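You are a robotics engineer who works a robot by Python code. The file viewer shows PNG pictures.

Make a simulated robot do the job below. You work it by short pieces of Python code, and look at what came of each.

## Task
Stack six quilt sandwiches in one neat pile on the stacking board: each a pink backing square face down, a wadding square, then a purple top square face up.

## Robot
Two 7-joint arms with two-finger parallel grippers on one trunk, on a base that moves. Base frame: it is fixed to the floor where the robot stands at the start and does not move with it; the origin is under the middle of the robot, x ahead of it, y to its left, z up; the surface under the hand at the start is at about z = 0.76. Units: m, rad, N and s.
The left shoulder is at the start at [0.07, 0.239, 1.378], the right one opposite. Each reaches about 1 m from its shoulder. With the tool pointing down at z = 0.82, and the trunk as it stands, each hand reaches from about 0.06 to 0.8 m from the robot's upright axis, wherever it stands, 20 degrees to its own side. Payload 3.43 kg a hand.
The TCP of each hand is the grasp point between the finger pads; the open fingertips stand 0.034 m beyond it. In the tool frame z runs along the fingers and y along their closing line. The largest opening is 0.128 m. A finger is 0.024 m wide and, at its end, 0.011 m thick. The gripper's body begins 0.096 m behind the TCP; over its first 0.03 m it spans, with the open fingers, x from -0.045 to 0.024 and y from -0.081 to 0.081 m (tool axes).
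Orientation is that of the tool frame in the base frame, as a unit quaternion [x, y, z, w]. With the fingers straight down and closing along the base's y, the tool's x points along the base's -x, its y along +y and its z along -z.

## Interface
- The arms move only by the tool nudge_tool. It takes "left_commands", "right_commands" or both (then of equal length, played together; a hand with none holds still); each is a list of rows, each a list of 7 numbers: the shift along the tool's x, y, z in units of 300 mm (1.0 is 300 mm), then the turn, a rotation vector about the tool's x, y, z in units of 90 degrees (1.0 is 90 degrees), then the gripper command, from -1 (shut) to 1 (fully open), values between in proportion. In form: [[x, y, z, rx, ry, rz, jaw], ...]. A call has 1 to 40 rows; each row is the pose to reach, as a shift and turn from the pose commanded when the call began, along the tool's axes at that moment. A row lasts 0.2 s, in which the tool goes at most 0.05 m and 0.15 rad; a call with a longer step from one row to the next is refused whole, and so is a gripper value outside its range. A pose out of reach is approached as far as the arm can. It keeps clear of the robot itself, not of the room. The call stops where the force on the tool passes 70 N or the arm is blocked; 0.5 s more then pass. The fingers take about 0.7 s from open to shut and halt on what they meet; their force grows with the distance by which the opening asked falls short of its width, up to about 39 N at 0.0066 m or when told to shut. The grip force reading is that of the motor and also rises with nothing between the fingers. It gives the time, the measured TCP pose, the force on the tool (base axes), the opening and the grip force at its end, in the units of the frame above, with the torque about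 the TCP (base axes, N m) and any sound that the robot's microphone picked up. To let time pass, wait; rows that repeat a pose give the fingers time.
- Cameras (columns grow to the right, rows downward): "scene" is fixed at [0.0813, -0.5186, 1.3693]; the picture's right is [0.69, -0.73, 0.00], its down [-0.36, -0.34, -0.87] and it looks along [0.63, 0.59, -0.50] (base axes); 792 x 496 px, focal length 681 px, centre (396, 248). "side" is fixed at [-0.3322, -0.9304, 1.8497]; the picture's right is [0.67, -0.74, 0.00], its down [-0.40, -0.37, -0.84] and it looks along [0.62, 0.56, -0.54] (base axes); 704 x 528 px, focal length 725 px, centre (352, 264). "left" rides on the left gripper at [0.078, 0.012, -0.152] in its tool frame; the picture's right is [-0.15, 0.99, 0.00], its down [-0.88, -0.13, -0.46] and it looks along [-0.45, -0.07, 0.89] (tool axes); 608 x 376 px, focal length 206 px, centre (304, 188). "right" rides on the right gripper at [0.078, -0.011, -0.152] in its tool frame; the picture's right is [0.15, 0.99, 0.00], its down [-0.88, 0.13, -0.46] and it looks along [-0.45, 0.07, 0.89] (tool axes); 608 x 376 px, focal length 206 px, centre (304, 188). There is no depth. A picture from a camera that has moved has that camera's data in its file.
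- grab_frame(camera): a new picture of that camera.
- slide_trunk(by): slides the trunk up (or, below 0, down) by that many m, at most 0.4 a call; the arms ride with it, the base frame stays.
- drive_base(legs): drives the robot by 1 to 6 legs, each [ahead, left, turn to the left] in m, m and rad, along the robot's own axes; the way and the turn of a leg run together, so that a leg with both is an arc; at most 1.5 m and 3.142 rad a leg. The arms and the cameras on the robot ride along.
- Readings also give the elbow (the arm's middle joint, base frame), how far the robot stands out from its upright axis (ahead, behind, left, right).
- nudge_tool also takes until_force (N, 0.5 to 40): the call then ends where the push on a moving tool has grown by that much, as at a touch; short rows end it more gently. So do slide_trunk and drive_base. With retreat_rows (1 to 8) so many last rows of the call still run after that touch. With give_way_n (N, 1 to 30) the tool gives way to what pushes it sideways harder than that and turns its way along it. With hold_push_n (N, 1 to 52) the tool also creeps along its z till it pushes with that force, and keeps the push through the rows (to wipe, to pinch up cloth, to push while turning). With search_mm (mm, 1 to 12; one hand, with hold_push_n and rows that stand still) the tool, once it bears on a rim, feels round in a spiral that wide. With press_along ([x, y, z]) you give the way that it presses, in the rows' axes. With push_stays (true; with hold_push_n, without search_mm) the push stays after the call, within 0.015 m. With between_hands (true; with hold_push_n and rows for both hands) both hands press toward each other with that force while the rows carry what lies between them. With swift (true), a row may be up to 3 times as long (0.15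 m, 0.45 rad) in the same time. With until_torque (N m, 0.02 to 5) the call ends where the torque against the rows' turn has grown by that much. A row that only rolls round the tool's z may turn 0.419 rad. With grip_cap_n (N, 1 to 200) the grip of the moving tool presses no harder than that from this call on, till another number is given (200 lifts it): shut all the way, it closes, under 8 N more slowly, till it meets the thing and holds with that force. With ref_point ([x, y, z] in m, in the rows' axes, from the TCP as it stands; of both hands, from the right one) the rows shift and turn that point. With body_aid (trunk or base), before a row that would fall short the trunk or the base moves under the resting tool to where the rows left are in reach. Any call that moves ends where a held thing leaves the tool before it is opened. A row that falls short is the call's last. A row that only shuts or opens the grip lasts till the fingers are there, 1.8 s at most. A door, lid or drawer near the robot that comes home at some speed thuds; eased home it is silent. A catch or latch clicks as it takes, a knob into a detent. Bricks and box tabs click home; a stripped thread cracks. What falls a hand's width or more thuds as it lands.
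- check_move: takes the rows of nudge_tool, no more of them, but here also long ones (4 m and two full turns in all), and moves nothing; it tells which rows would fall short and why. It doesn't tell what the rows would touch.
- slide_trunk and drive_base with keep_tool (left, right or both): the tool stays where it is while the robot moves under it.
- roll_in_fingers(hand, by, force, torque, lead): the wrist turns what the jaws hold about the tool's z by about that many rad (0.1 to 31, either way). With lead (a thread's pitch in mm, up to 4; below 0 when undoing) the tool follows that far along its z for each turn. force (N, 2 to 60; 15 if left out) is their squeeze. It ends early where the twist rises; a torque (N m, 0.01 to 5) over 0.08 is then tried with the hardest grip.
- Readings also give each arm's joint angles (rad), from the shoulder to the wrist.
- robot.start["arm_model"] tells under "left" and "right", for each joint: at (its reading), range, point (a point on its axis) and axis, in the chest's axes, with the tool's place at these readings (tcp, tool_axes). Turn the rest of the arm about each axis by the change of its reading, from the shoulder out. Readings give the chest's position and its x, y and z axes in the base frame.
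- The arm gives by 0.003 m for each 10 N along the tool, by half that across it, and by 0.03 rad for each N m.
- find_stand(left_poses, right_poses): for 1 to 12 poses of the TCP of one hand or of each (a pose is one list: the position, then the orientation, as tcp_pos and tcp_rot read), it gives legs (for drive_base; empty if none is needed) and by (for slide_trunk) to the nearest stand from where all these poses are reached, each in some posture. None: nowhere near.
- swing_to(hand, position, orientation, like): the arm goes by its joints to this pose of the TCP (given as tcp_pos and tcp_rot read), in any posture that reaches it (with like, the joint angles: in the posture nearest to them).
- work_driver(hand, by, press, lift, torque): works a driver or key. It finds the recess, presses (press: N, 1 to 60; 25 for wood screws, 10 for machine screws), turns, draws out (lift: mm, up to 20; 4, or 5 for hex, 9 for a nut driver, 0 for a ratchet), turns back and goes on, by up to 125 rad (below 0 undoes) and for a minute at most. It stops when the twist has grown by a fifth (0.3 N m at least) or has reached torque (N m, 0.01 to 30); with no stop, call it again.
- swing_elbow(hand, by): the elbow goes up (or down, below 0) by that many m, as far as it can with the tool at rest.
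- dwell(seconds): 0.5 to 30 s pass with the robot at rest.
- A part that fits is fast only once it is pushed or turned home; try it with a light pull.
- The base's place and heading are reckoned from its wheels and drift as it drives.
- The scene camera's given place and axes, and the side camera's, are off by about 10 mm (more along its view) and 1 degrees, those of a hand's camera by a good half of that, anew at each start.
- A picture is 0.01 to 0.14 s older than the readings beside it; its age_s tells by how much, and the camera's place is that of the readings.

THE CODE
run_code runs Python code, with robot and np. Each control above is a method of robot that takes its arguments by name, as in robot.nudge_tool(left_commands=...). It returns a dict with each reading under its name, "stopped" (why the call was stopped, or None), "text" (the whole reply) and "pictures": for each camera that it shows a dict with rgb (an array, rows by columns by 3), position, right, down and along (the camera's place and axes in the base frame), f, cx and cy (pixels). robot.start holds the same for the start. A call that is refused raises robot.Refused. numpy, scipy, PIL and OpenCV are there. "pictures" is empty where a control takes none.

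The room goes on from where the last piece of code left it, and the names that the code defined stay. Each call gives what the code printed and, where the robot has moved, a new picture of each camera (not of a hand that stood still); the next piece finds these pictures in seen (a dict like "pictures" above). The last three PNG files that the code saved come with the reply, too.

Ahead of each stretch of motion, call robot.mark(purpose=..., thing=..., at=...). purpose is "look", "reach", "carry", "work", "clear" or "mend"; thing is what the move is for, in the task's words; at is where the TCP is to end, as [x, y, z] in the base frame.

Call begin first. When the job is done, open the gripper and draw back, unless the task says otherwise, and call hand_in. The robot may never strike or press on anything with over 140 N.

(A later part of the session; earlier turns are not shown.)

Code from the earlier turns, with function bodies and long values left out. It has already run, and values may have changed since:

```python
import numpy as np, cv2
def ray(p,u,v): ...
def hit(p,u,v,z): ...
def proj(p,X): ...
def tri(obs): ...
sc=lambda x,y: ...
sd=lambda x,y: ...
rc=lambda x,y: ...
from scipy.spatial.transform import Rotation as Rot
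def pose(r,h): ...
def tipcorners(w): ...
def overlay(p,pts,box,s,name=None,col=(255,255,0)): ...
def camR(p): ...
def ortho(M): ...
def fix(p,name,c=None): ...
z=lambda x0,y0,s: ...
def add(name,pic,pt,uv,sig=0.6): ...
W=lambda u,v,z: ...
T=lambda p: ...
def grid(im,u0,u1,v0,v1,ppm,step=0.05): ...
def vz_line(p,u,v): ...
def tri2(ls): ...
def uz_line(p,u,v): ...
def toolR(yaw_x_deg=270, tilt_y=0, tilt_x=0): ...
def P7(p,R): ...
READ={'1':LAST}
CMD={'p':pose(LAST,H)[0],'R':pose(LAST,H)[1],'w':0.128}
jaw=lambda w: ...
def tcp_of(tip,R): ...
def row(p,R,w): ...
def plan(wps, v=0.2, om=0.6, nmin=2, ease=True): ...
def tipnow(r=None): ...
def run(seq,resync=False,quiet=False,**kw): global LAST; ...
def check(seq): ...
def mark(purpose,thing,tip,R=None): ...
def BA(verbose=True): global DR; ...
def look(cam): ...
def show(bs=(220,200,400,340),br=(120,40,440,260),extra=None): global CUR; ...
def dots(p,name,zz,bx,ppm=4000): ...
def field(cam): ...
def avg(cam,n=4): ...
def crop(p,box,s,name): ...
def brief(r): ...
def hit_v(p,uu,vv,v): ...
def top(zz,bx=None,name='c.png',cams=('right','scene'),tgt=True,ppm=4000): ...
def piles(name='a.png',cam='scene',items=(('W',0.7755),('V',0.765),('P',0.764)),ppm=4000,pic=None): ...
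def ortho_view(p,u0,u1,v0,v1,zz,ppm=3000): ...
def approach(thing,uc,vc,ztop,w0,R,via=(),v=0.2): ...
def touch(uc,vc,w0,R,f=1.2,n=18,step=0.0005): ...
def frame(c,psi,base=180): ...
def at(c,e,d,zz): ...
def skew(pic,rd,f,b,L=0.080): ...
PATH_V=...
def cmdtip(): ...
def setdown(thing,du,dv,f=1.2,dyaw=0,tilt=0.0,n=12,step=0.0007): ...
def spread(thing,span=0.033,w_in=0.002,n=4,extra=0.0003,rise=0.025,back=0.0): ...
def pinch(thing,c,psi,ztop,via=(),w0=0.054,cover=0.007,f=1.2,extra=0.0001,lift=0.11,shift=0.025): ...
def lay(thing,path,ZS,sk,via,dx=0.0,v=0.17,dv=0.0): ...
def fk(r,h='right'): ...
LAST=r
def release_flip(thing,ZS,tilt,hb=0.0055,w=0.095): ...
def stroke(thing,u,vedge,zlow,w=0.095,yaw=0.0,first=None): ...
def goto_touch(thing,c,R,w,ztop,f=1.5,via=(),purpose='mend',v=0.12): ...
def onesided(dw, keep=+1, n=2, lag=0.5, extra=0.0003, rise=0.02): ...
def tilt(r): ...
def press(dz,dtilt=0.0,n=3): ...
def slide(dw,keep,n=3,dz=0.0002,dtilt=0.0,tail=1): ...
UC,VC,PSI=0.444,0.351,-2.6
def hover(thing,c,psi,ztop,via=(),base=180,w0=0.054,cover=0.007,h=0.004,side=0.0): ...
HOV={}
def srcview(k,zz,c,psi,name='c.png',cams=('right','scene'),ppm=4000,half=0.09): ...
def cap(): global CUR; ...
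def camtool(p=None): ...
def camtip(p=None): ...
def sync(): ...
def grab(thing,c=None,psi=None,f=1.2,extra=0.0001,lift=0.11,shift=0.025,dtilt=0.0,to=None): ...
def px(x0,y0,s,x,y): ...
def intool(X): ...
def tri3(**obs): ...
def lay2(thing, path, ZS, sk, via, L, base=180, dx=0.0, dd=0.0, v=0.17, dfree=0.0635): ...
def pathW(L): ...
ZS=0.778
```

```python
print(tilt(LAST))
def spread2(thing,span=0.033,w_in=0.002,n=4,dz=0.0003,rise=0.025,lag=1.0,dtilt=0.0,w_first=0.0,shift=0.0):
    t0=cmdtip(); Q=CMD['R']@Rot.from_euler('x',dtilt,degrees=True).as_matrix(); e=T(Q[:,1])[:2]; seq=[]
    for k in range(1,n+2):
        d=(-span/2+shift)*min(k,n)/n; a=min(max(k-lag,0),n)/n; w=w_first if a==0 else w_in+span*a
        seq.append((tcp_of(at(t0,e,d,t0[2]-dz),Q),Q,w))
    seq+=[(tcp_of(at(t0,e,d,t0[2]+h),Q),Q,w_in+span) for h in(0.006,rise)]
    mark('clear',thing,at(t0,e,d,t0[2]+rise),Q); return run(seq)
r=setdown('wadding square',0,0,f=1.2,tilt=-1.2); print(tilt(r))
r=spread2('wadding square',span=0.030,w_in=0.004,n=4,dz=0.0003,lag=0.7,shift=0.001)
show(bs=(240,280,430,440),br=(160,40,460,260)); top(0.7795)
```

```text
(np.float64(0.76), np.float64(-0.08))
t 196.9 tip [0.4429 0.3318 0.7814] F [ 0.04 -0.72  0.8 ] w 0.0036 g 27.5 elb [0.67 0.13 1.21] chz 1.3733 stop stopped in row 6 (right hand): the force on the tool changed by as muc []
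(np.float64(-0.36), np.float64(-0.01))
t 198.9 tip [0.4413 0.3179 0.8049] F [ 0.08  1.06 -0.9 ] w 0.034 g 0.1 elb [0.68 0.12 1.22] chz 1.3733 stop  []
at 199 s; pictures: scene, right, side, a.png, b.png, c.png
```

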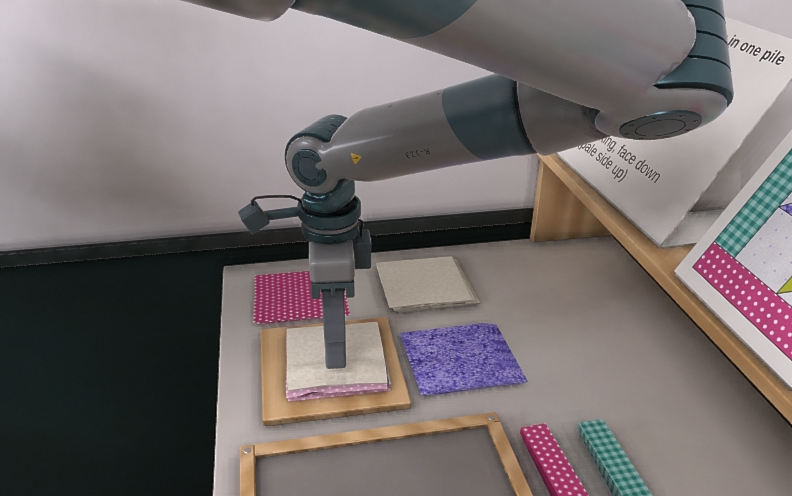

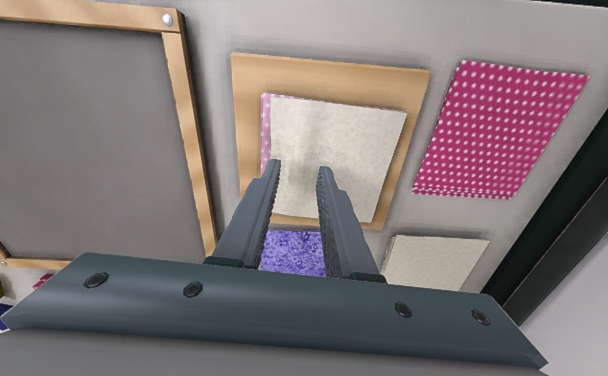

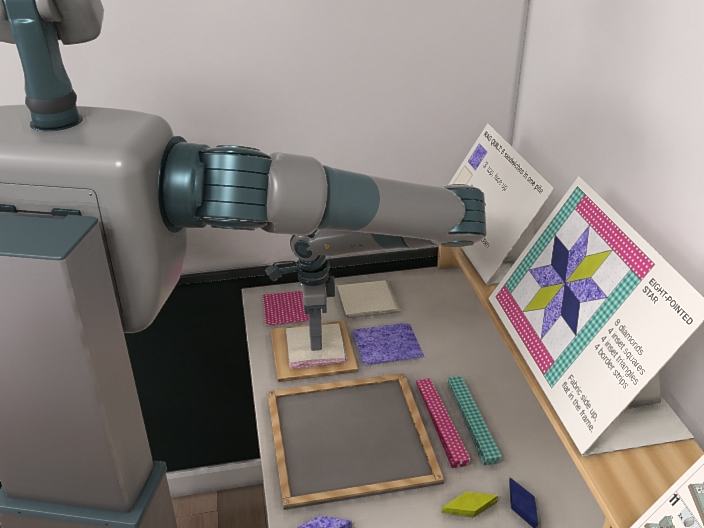

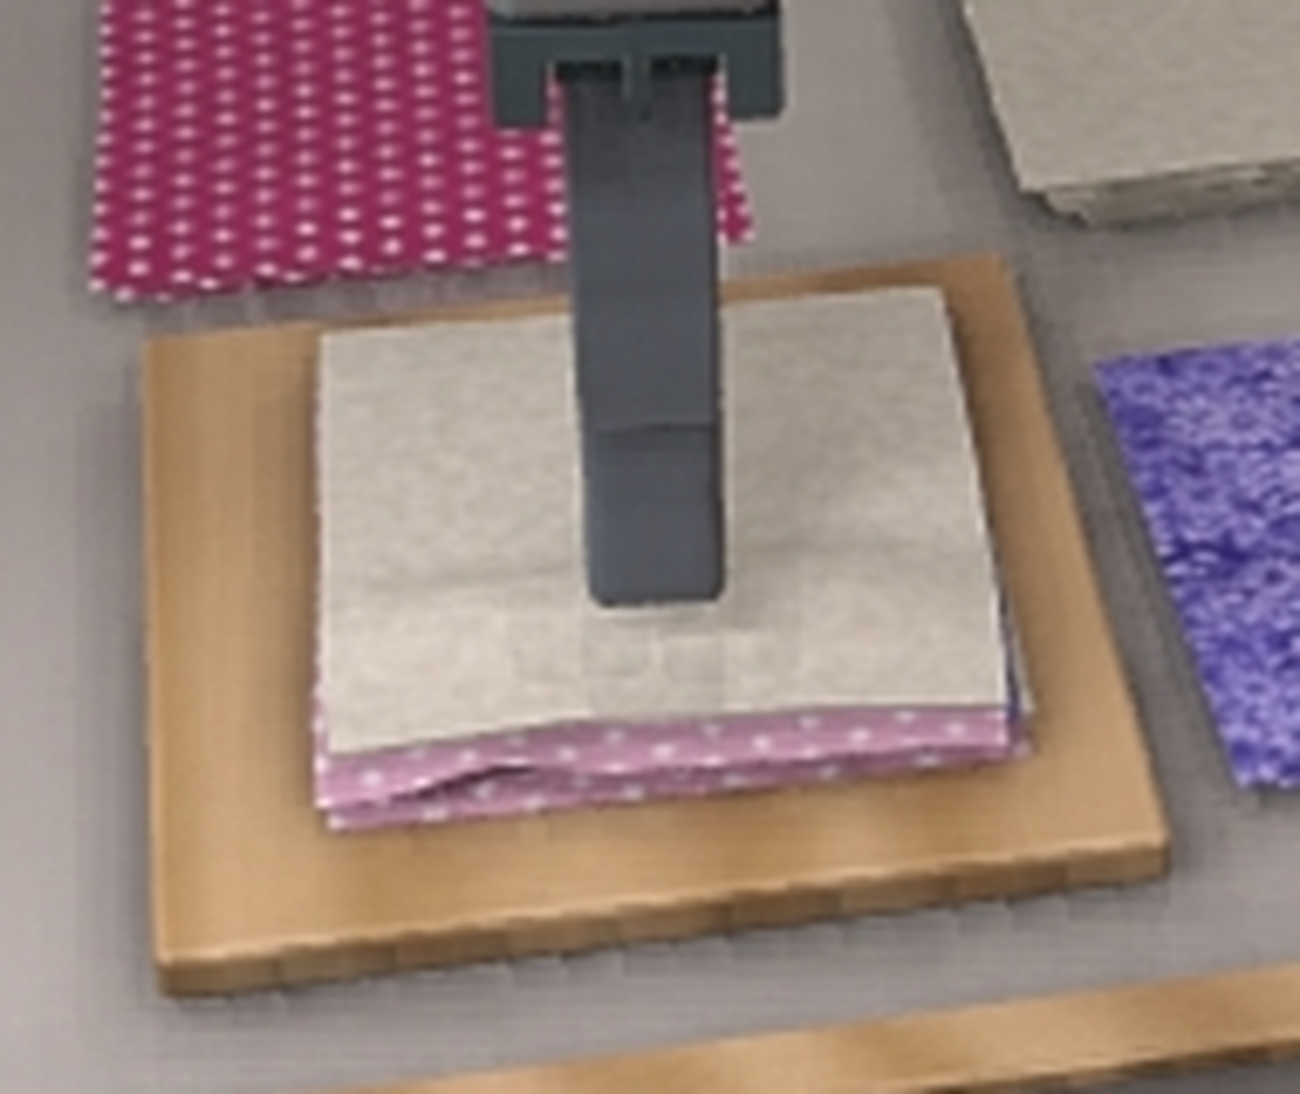

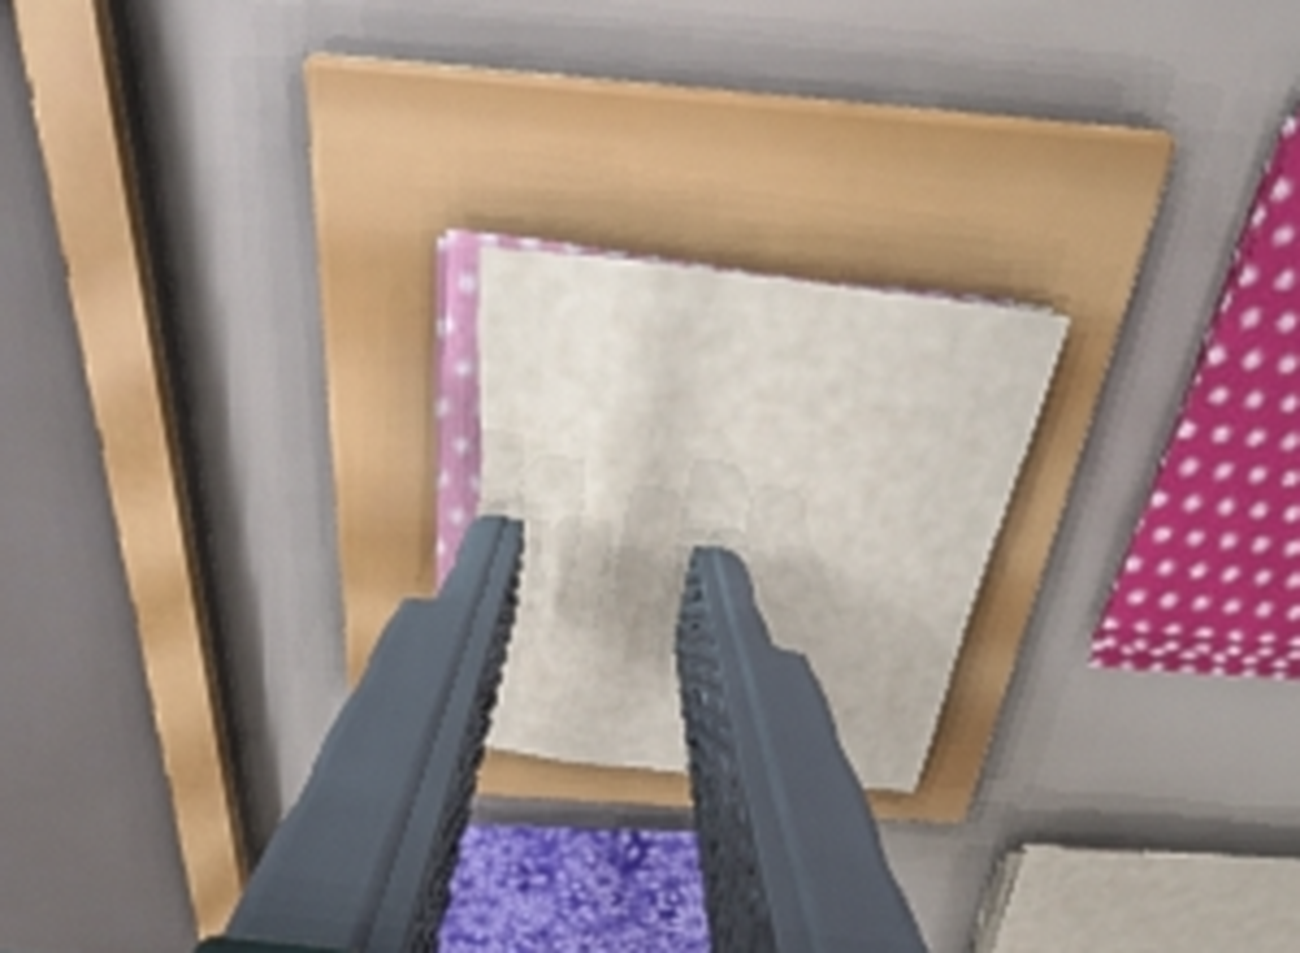

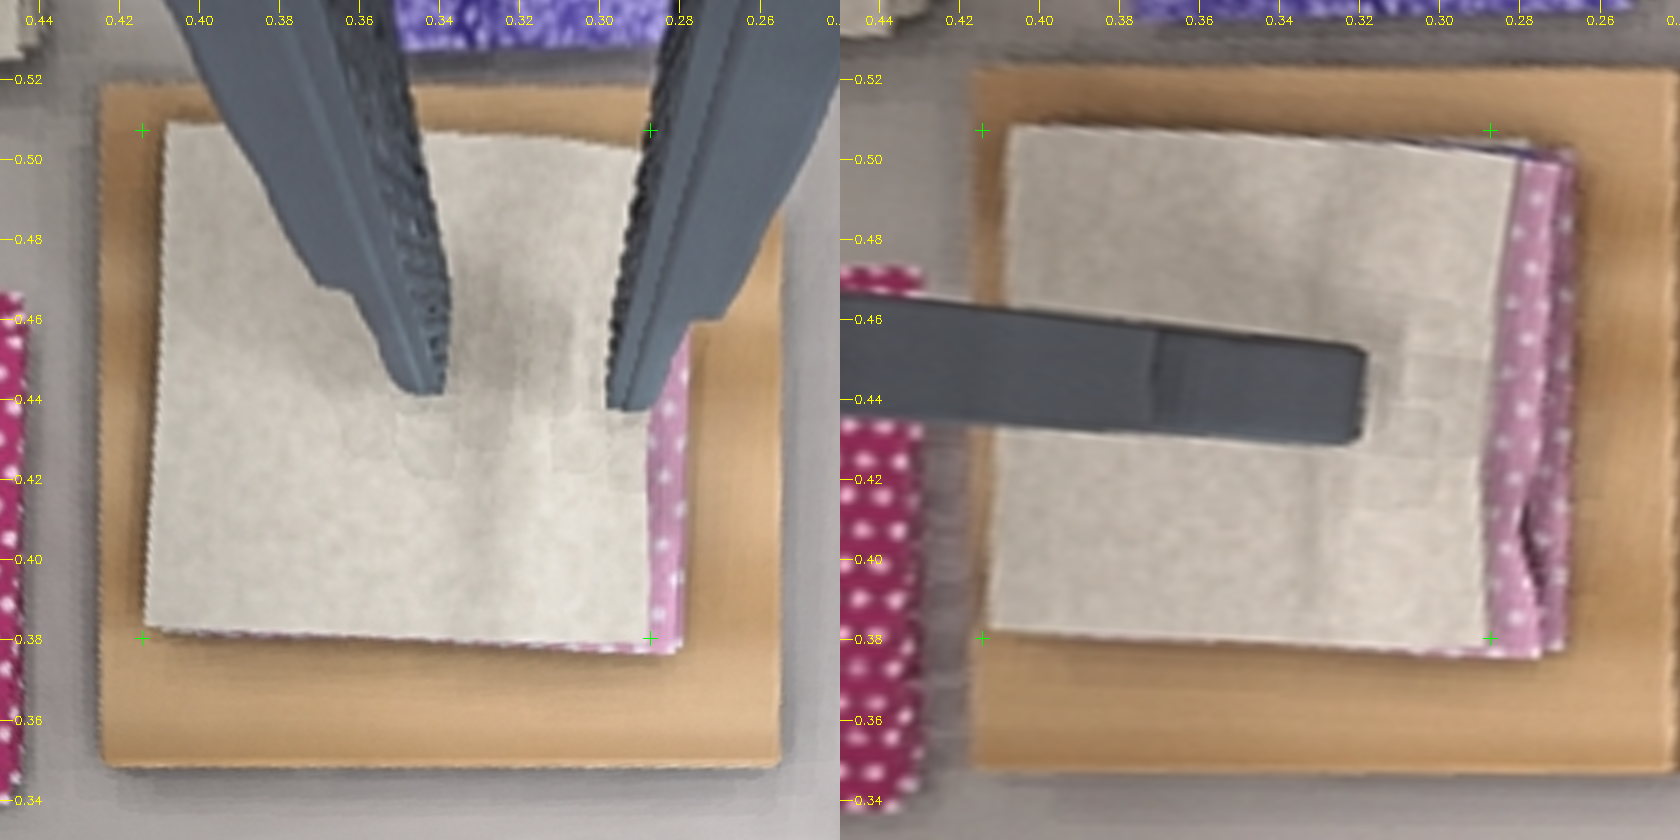

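```python
UC,VC,PSI=0.4435,0.3438,-2.5
hover('purple top square',(0.6037,0.335),1.45,0.765,via=[(0.53,0.31,0.808)])
print(camtip().round(4))
cap(); srcview('V',0.764,(0.6037,0.335),1.45); top(0.7795,name='b.png',cams=('scene','right'))
```

```text
t 201.2 tip [0.6062 0.306  0.7715] F [ 0.88 -0.34  0.1 ] w 0.0541 g 0.0 elb [0.7  0.06 1.25] chz 1.374 stop  []
aim [0.6044 0.3055 0.765 ] tilt (np.float64(-0.21), np.float64(0.29))
[0.6068 0.3052 0.7723]
at 201 s; pictures: scene, right, side, c.png, b.png
```

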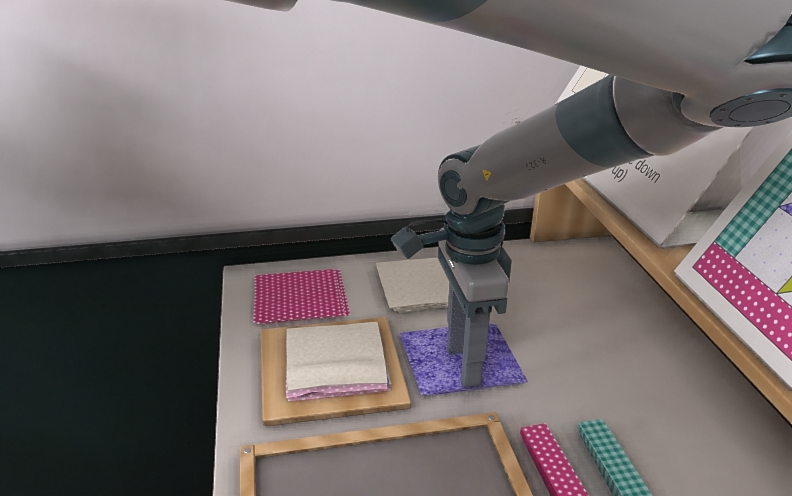

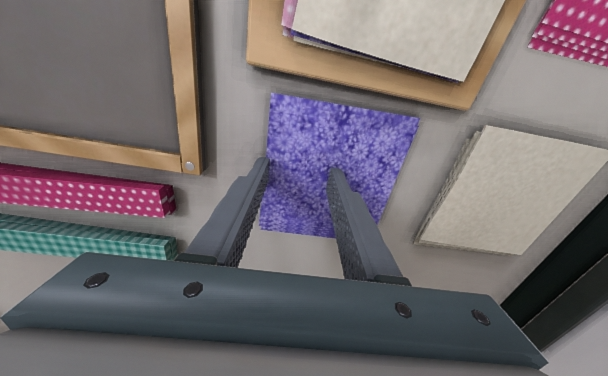

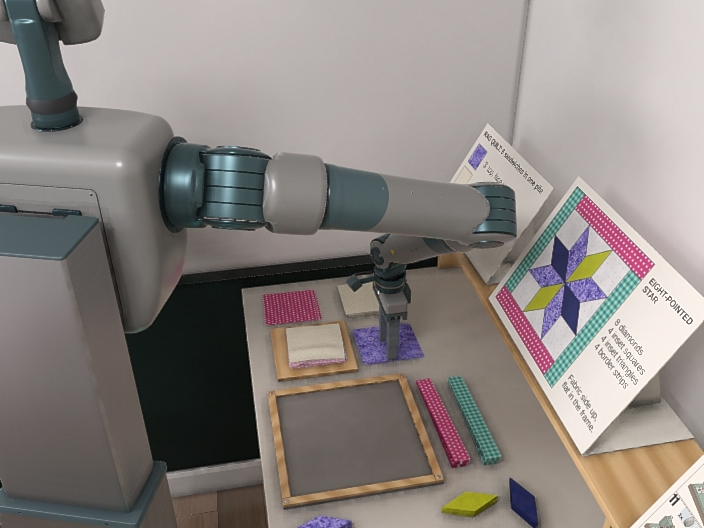

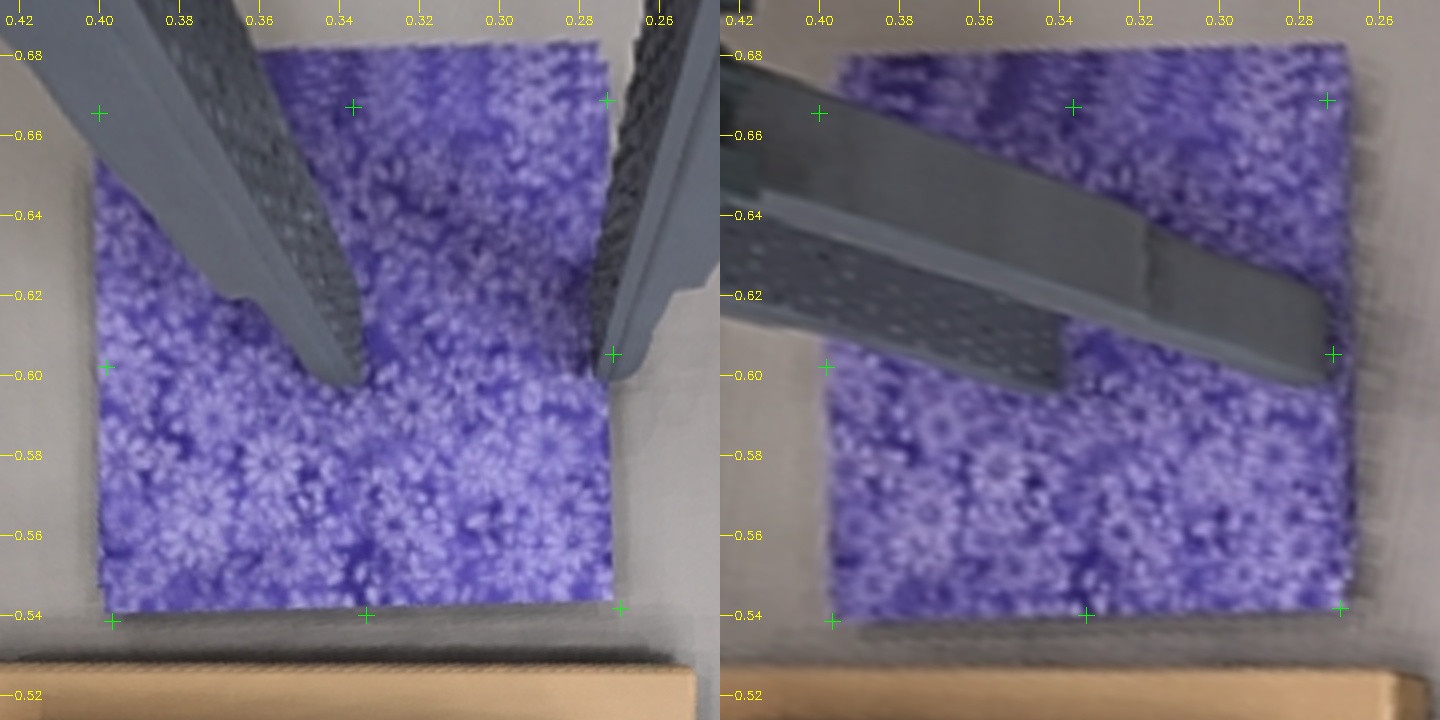

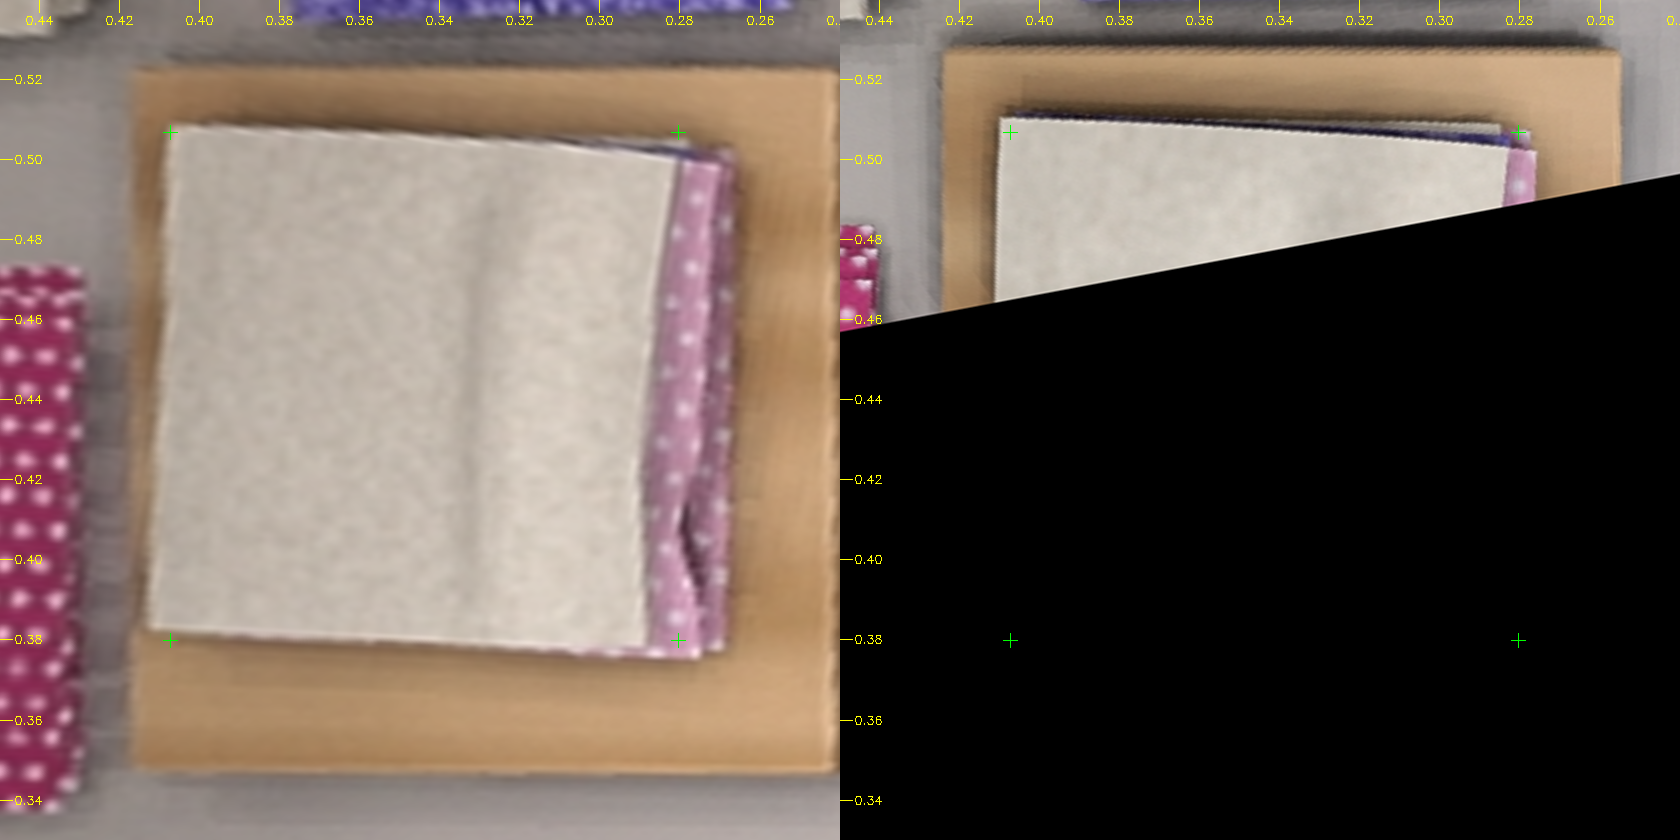

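```python
ok=grab('purple top square',c=(0.6058,0.3366),psi=1.4)
cap(); crop(CUR['scene'],(390,230,570,400),7,'a.png'); crop(CUR['right'],(180,60,420,260),5,'b.png'); crop(CUR['side'],(335,260,455,380),8,'c.png')
```

```text
t 203.6 tip [0.6039 0.3076 0.7657] F [ 0.82 -0.26  0.  ] w 0.0541 g 0.1 elb [0.7  0.06 1.24] chz 1.374 stop stopped in row 10 (right hand): the force on the tool changed by as mu []
tilt (np.float64(-0.21), np.float64(0.29))
t 206.2 tip [0.6046 0.3084 0.7656] F [0.16 0.12 0.5 ] w 0.0021 g 21.5 elb [0.7  0.06 1.25] chz 1.374 stop  []
t 207.7 tip [0.6048 0.3346 0.876 ] F [-0.16 -0.12  0.  ] w 0.0021 g 21.7 elb [0.71 0.04 1.29] chz 1.374 stop  []
at 208 s; pictures: scene, right, side, a.png, b.png, c.png
```

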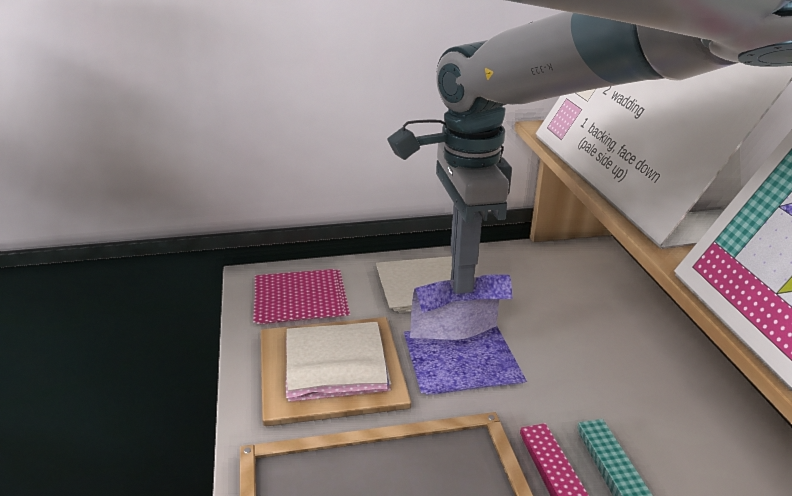

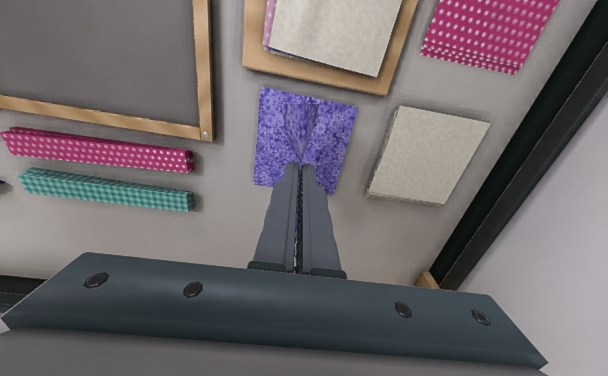

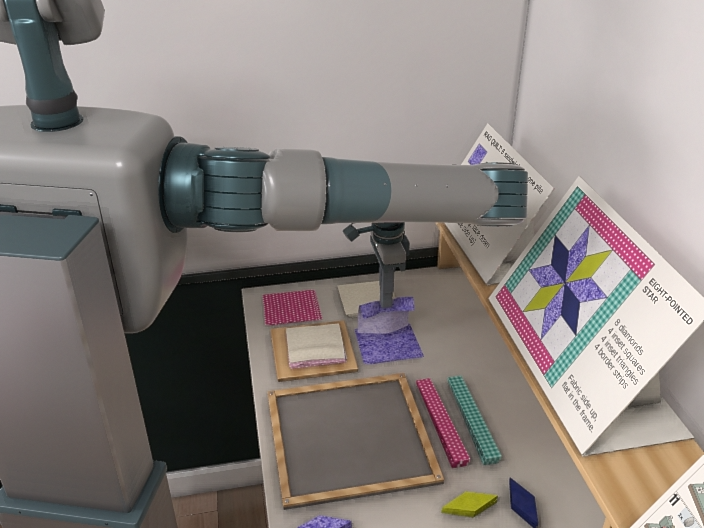

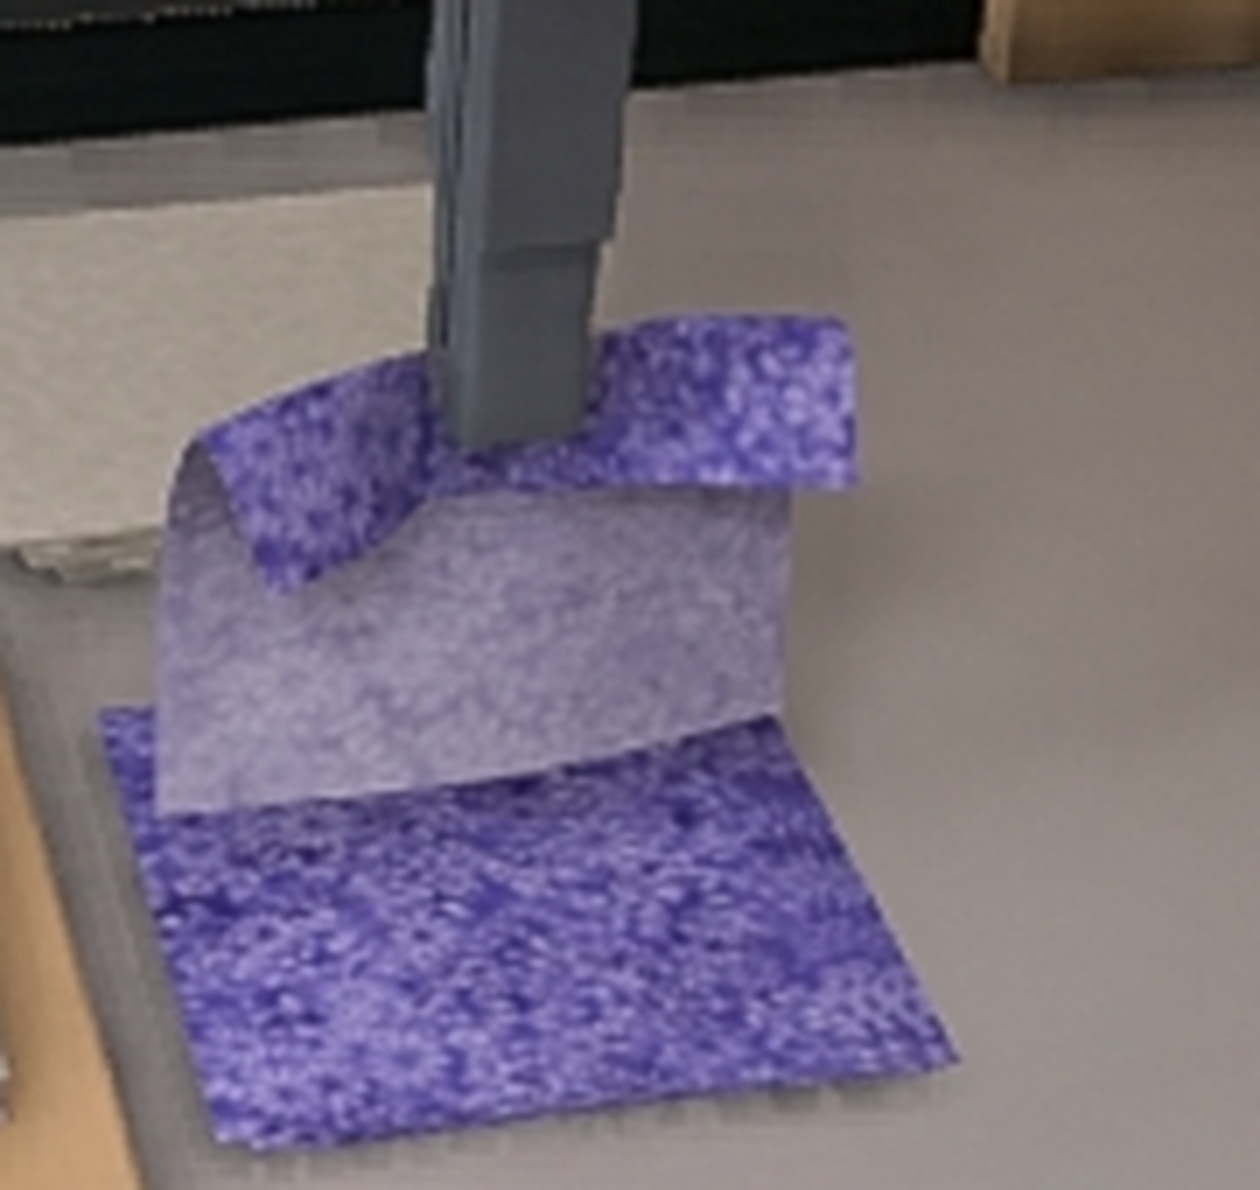

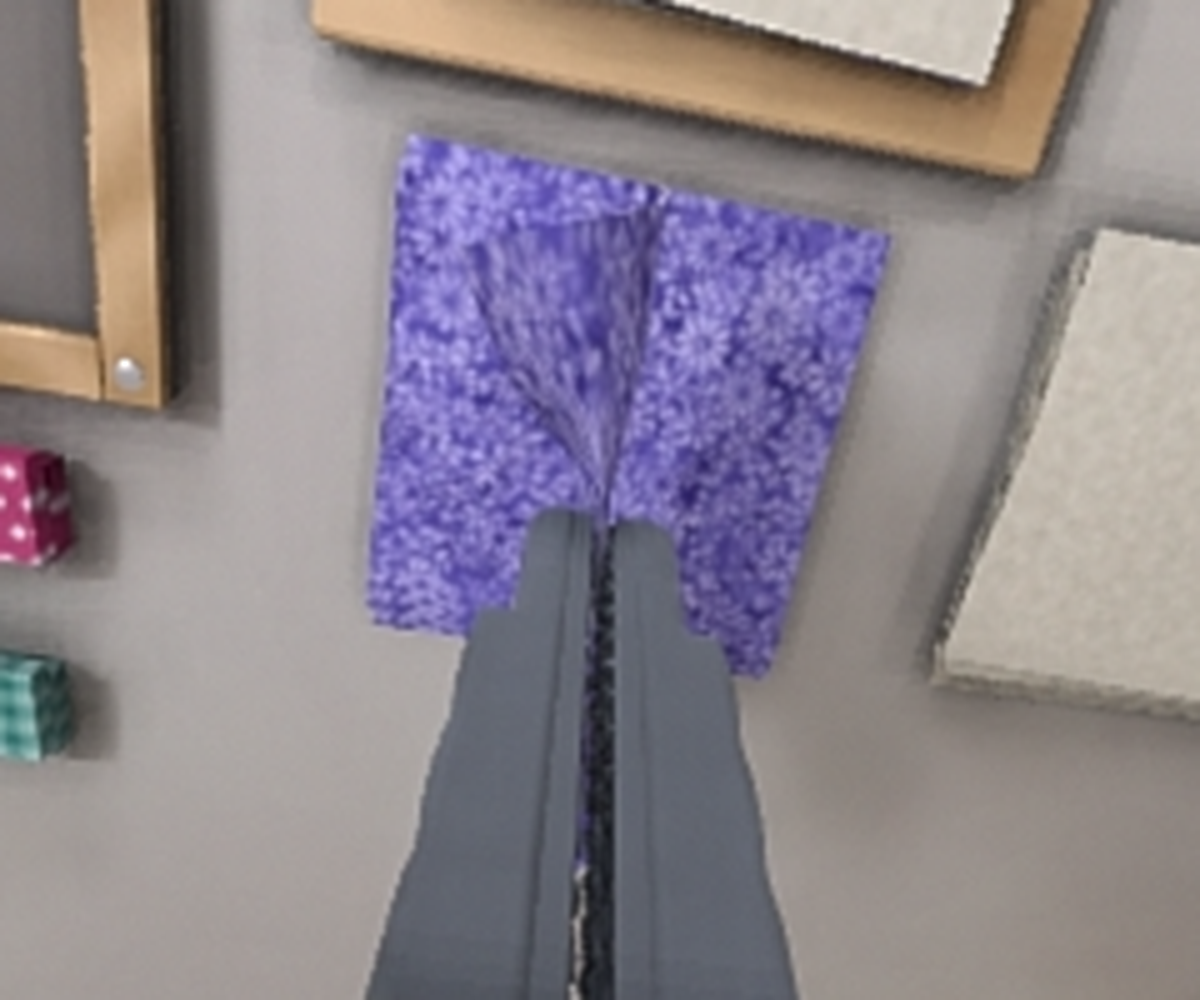

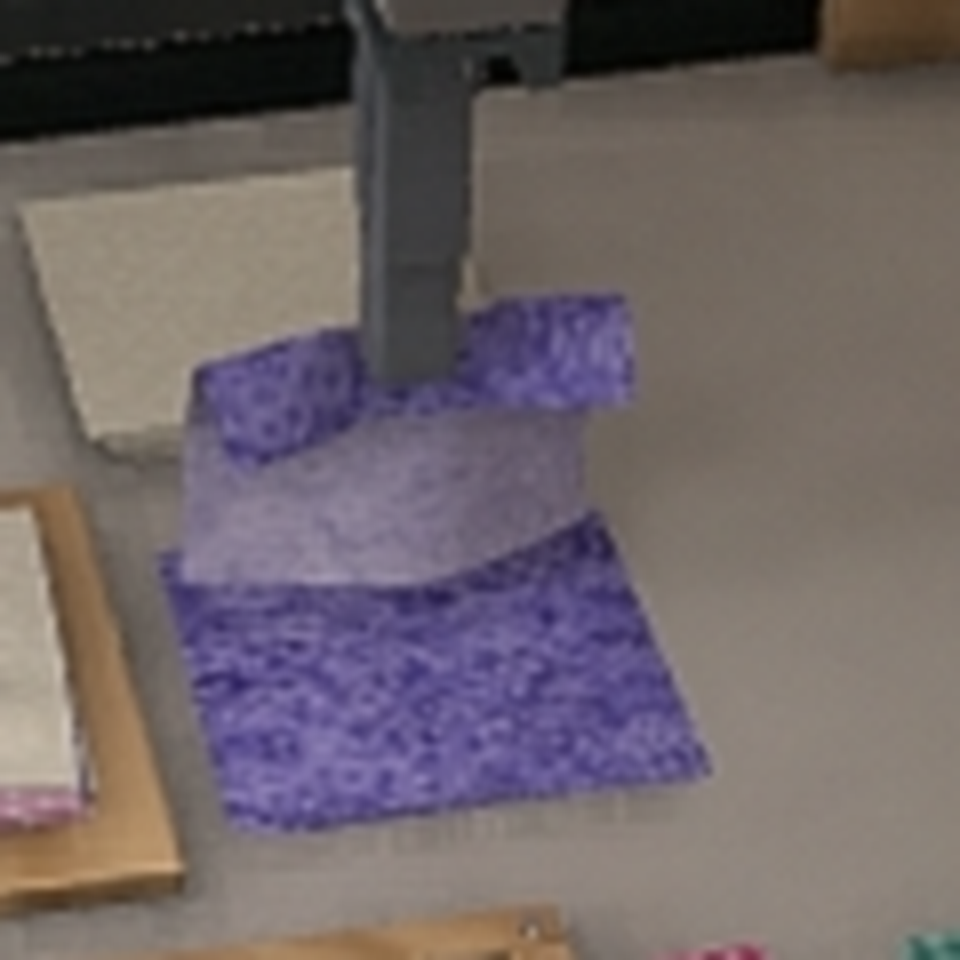

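```python
def skew2(f,b,L,cam='scene'):
    Sc=fix(CUR[cam],cam); a,Rr=camtool(CUR['right']); tip=a+0.034*Rr[:,2]; out=[]
    for uv in (f,b):
        d=ray(Sc,*uv); ts=np.linspace(0.5,1.9,14001); Lc=(Sc['position']+ts[:,None]*d-tip)@Rr
        i=np.argmin(np.abs(np.hypot(Lc[:,1],Lc[:,2])-L)+(Lc[:,2]<0.05)*1.0); out.append(Lc[i])
    out=np.array(out); print('L',L,'corners',out.round(4).tolist(),'width',(out[0,0]-out[1,0]).round(4),'skew',np.degrees(out[:,0].mean()/L).round(1))
for L in(0.076,0.080,0.084): skew2(px(390,230,7,158,812),px(390,230,7,780,714),L)
tri3(scene=px(390,230,7,158,812),right=px(180,60,5,662,195))
```

```text
L 0.076 corners [[0.064, -0.0161, 0.0743], [-0.0594, -0.0075, 0.0756]] width 0.1234 skew 1.7
L 0.08 corners [[0.0624, -0.0099, 0.0794], [-0.0618, -0.0022, 0.08]] width 0.1242 skew 0.2
L 0.084 corners [[0.0611, -0.0044, 0.0839], [-0.0638, 0.0027, 0.084]] width 0.1249 skew -1.0
table [0.5449 0.3406 0.7845] tool [0.0588 0.0062 0.0926] [array([-0.3,  0. ]), array([-0.1,  0.3])]
at 208 s; pictures: none, as the robot has not moved
```

```python
ZS=0.7813
PATH_V2=PATH_V[:-2]+[(-0.0125,0.007,7),(-0.016,0.0045,1)]
r=lay2('purple top square',PATH_V2,ZS,0.3,[(0.52,0.385,0.892)],0.080,dd=-0.001)
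show(bs=(240,280,430,440),br=(160,40,460,260)); top(0.7815); print(tilt(r))
```

```text
t 212.4 tip [0.4449 0.326  0.7845] F [-0.3  0.4  0.4] w 0.0021 g 21.5 elb [0.67 0.13 1.21] chz 1.3745 stop  []
aim [0.4428 0.3268 0.7858] settled [0.4447 0.3246 0.7843]
(np.float64(0.87), np.float64(-0.05))
at 212 s; pictures: scene, right, side, a.png, b.png, c.png
```

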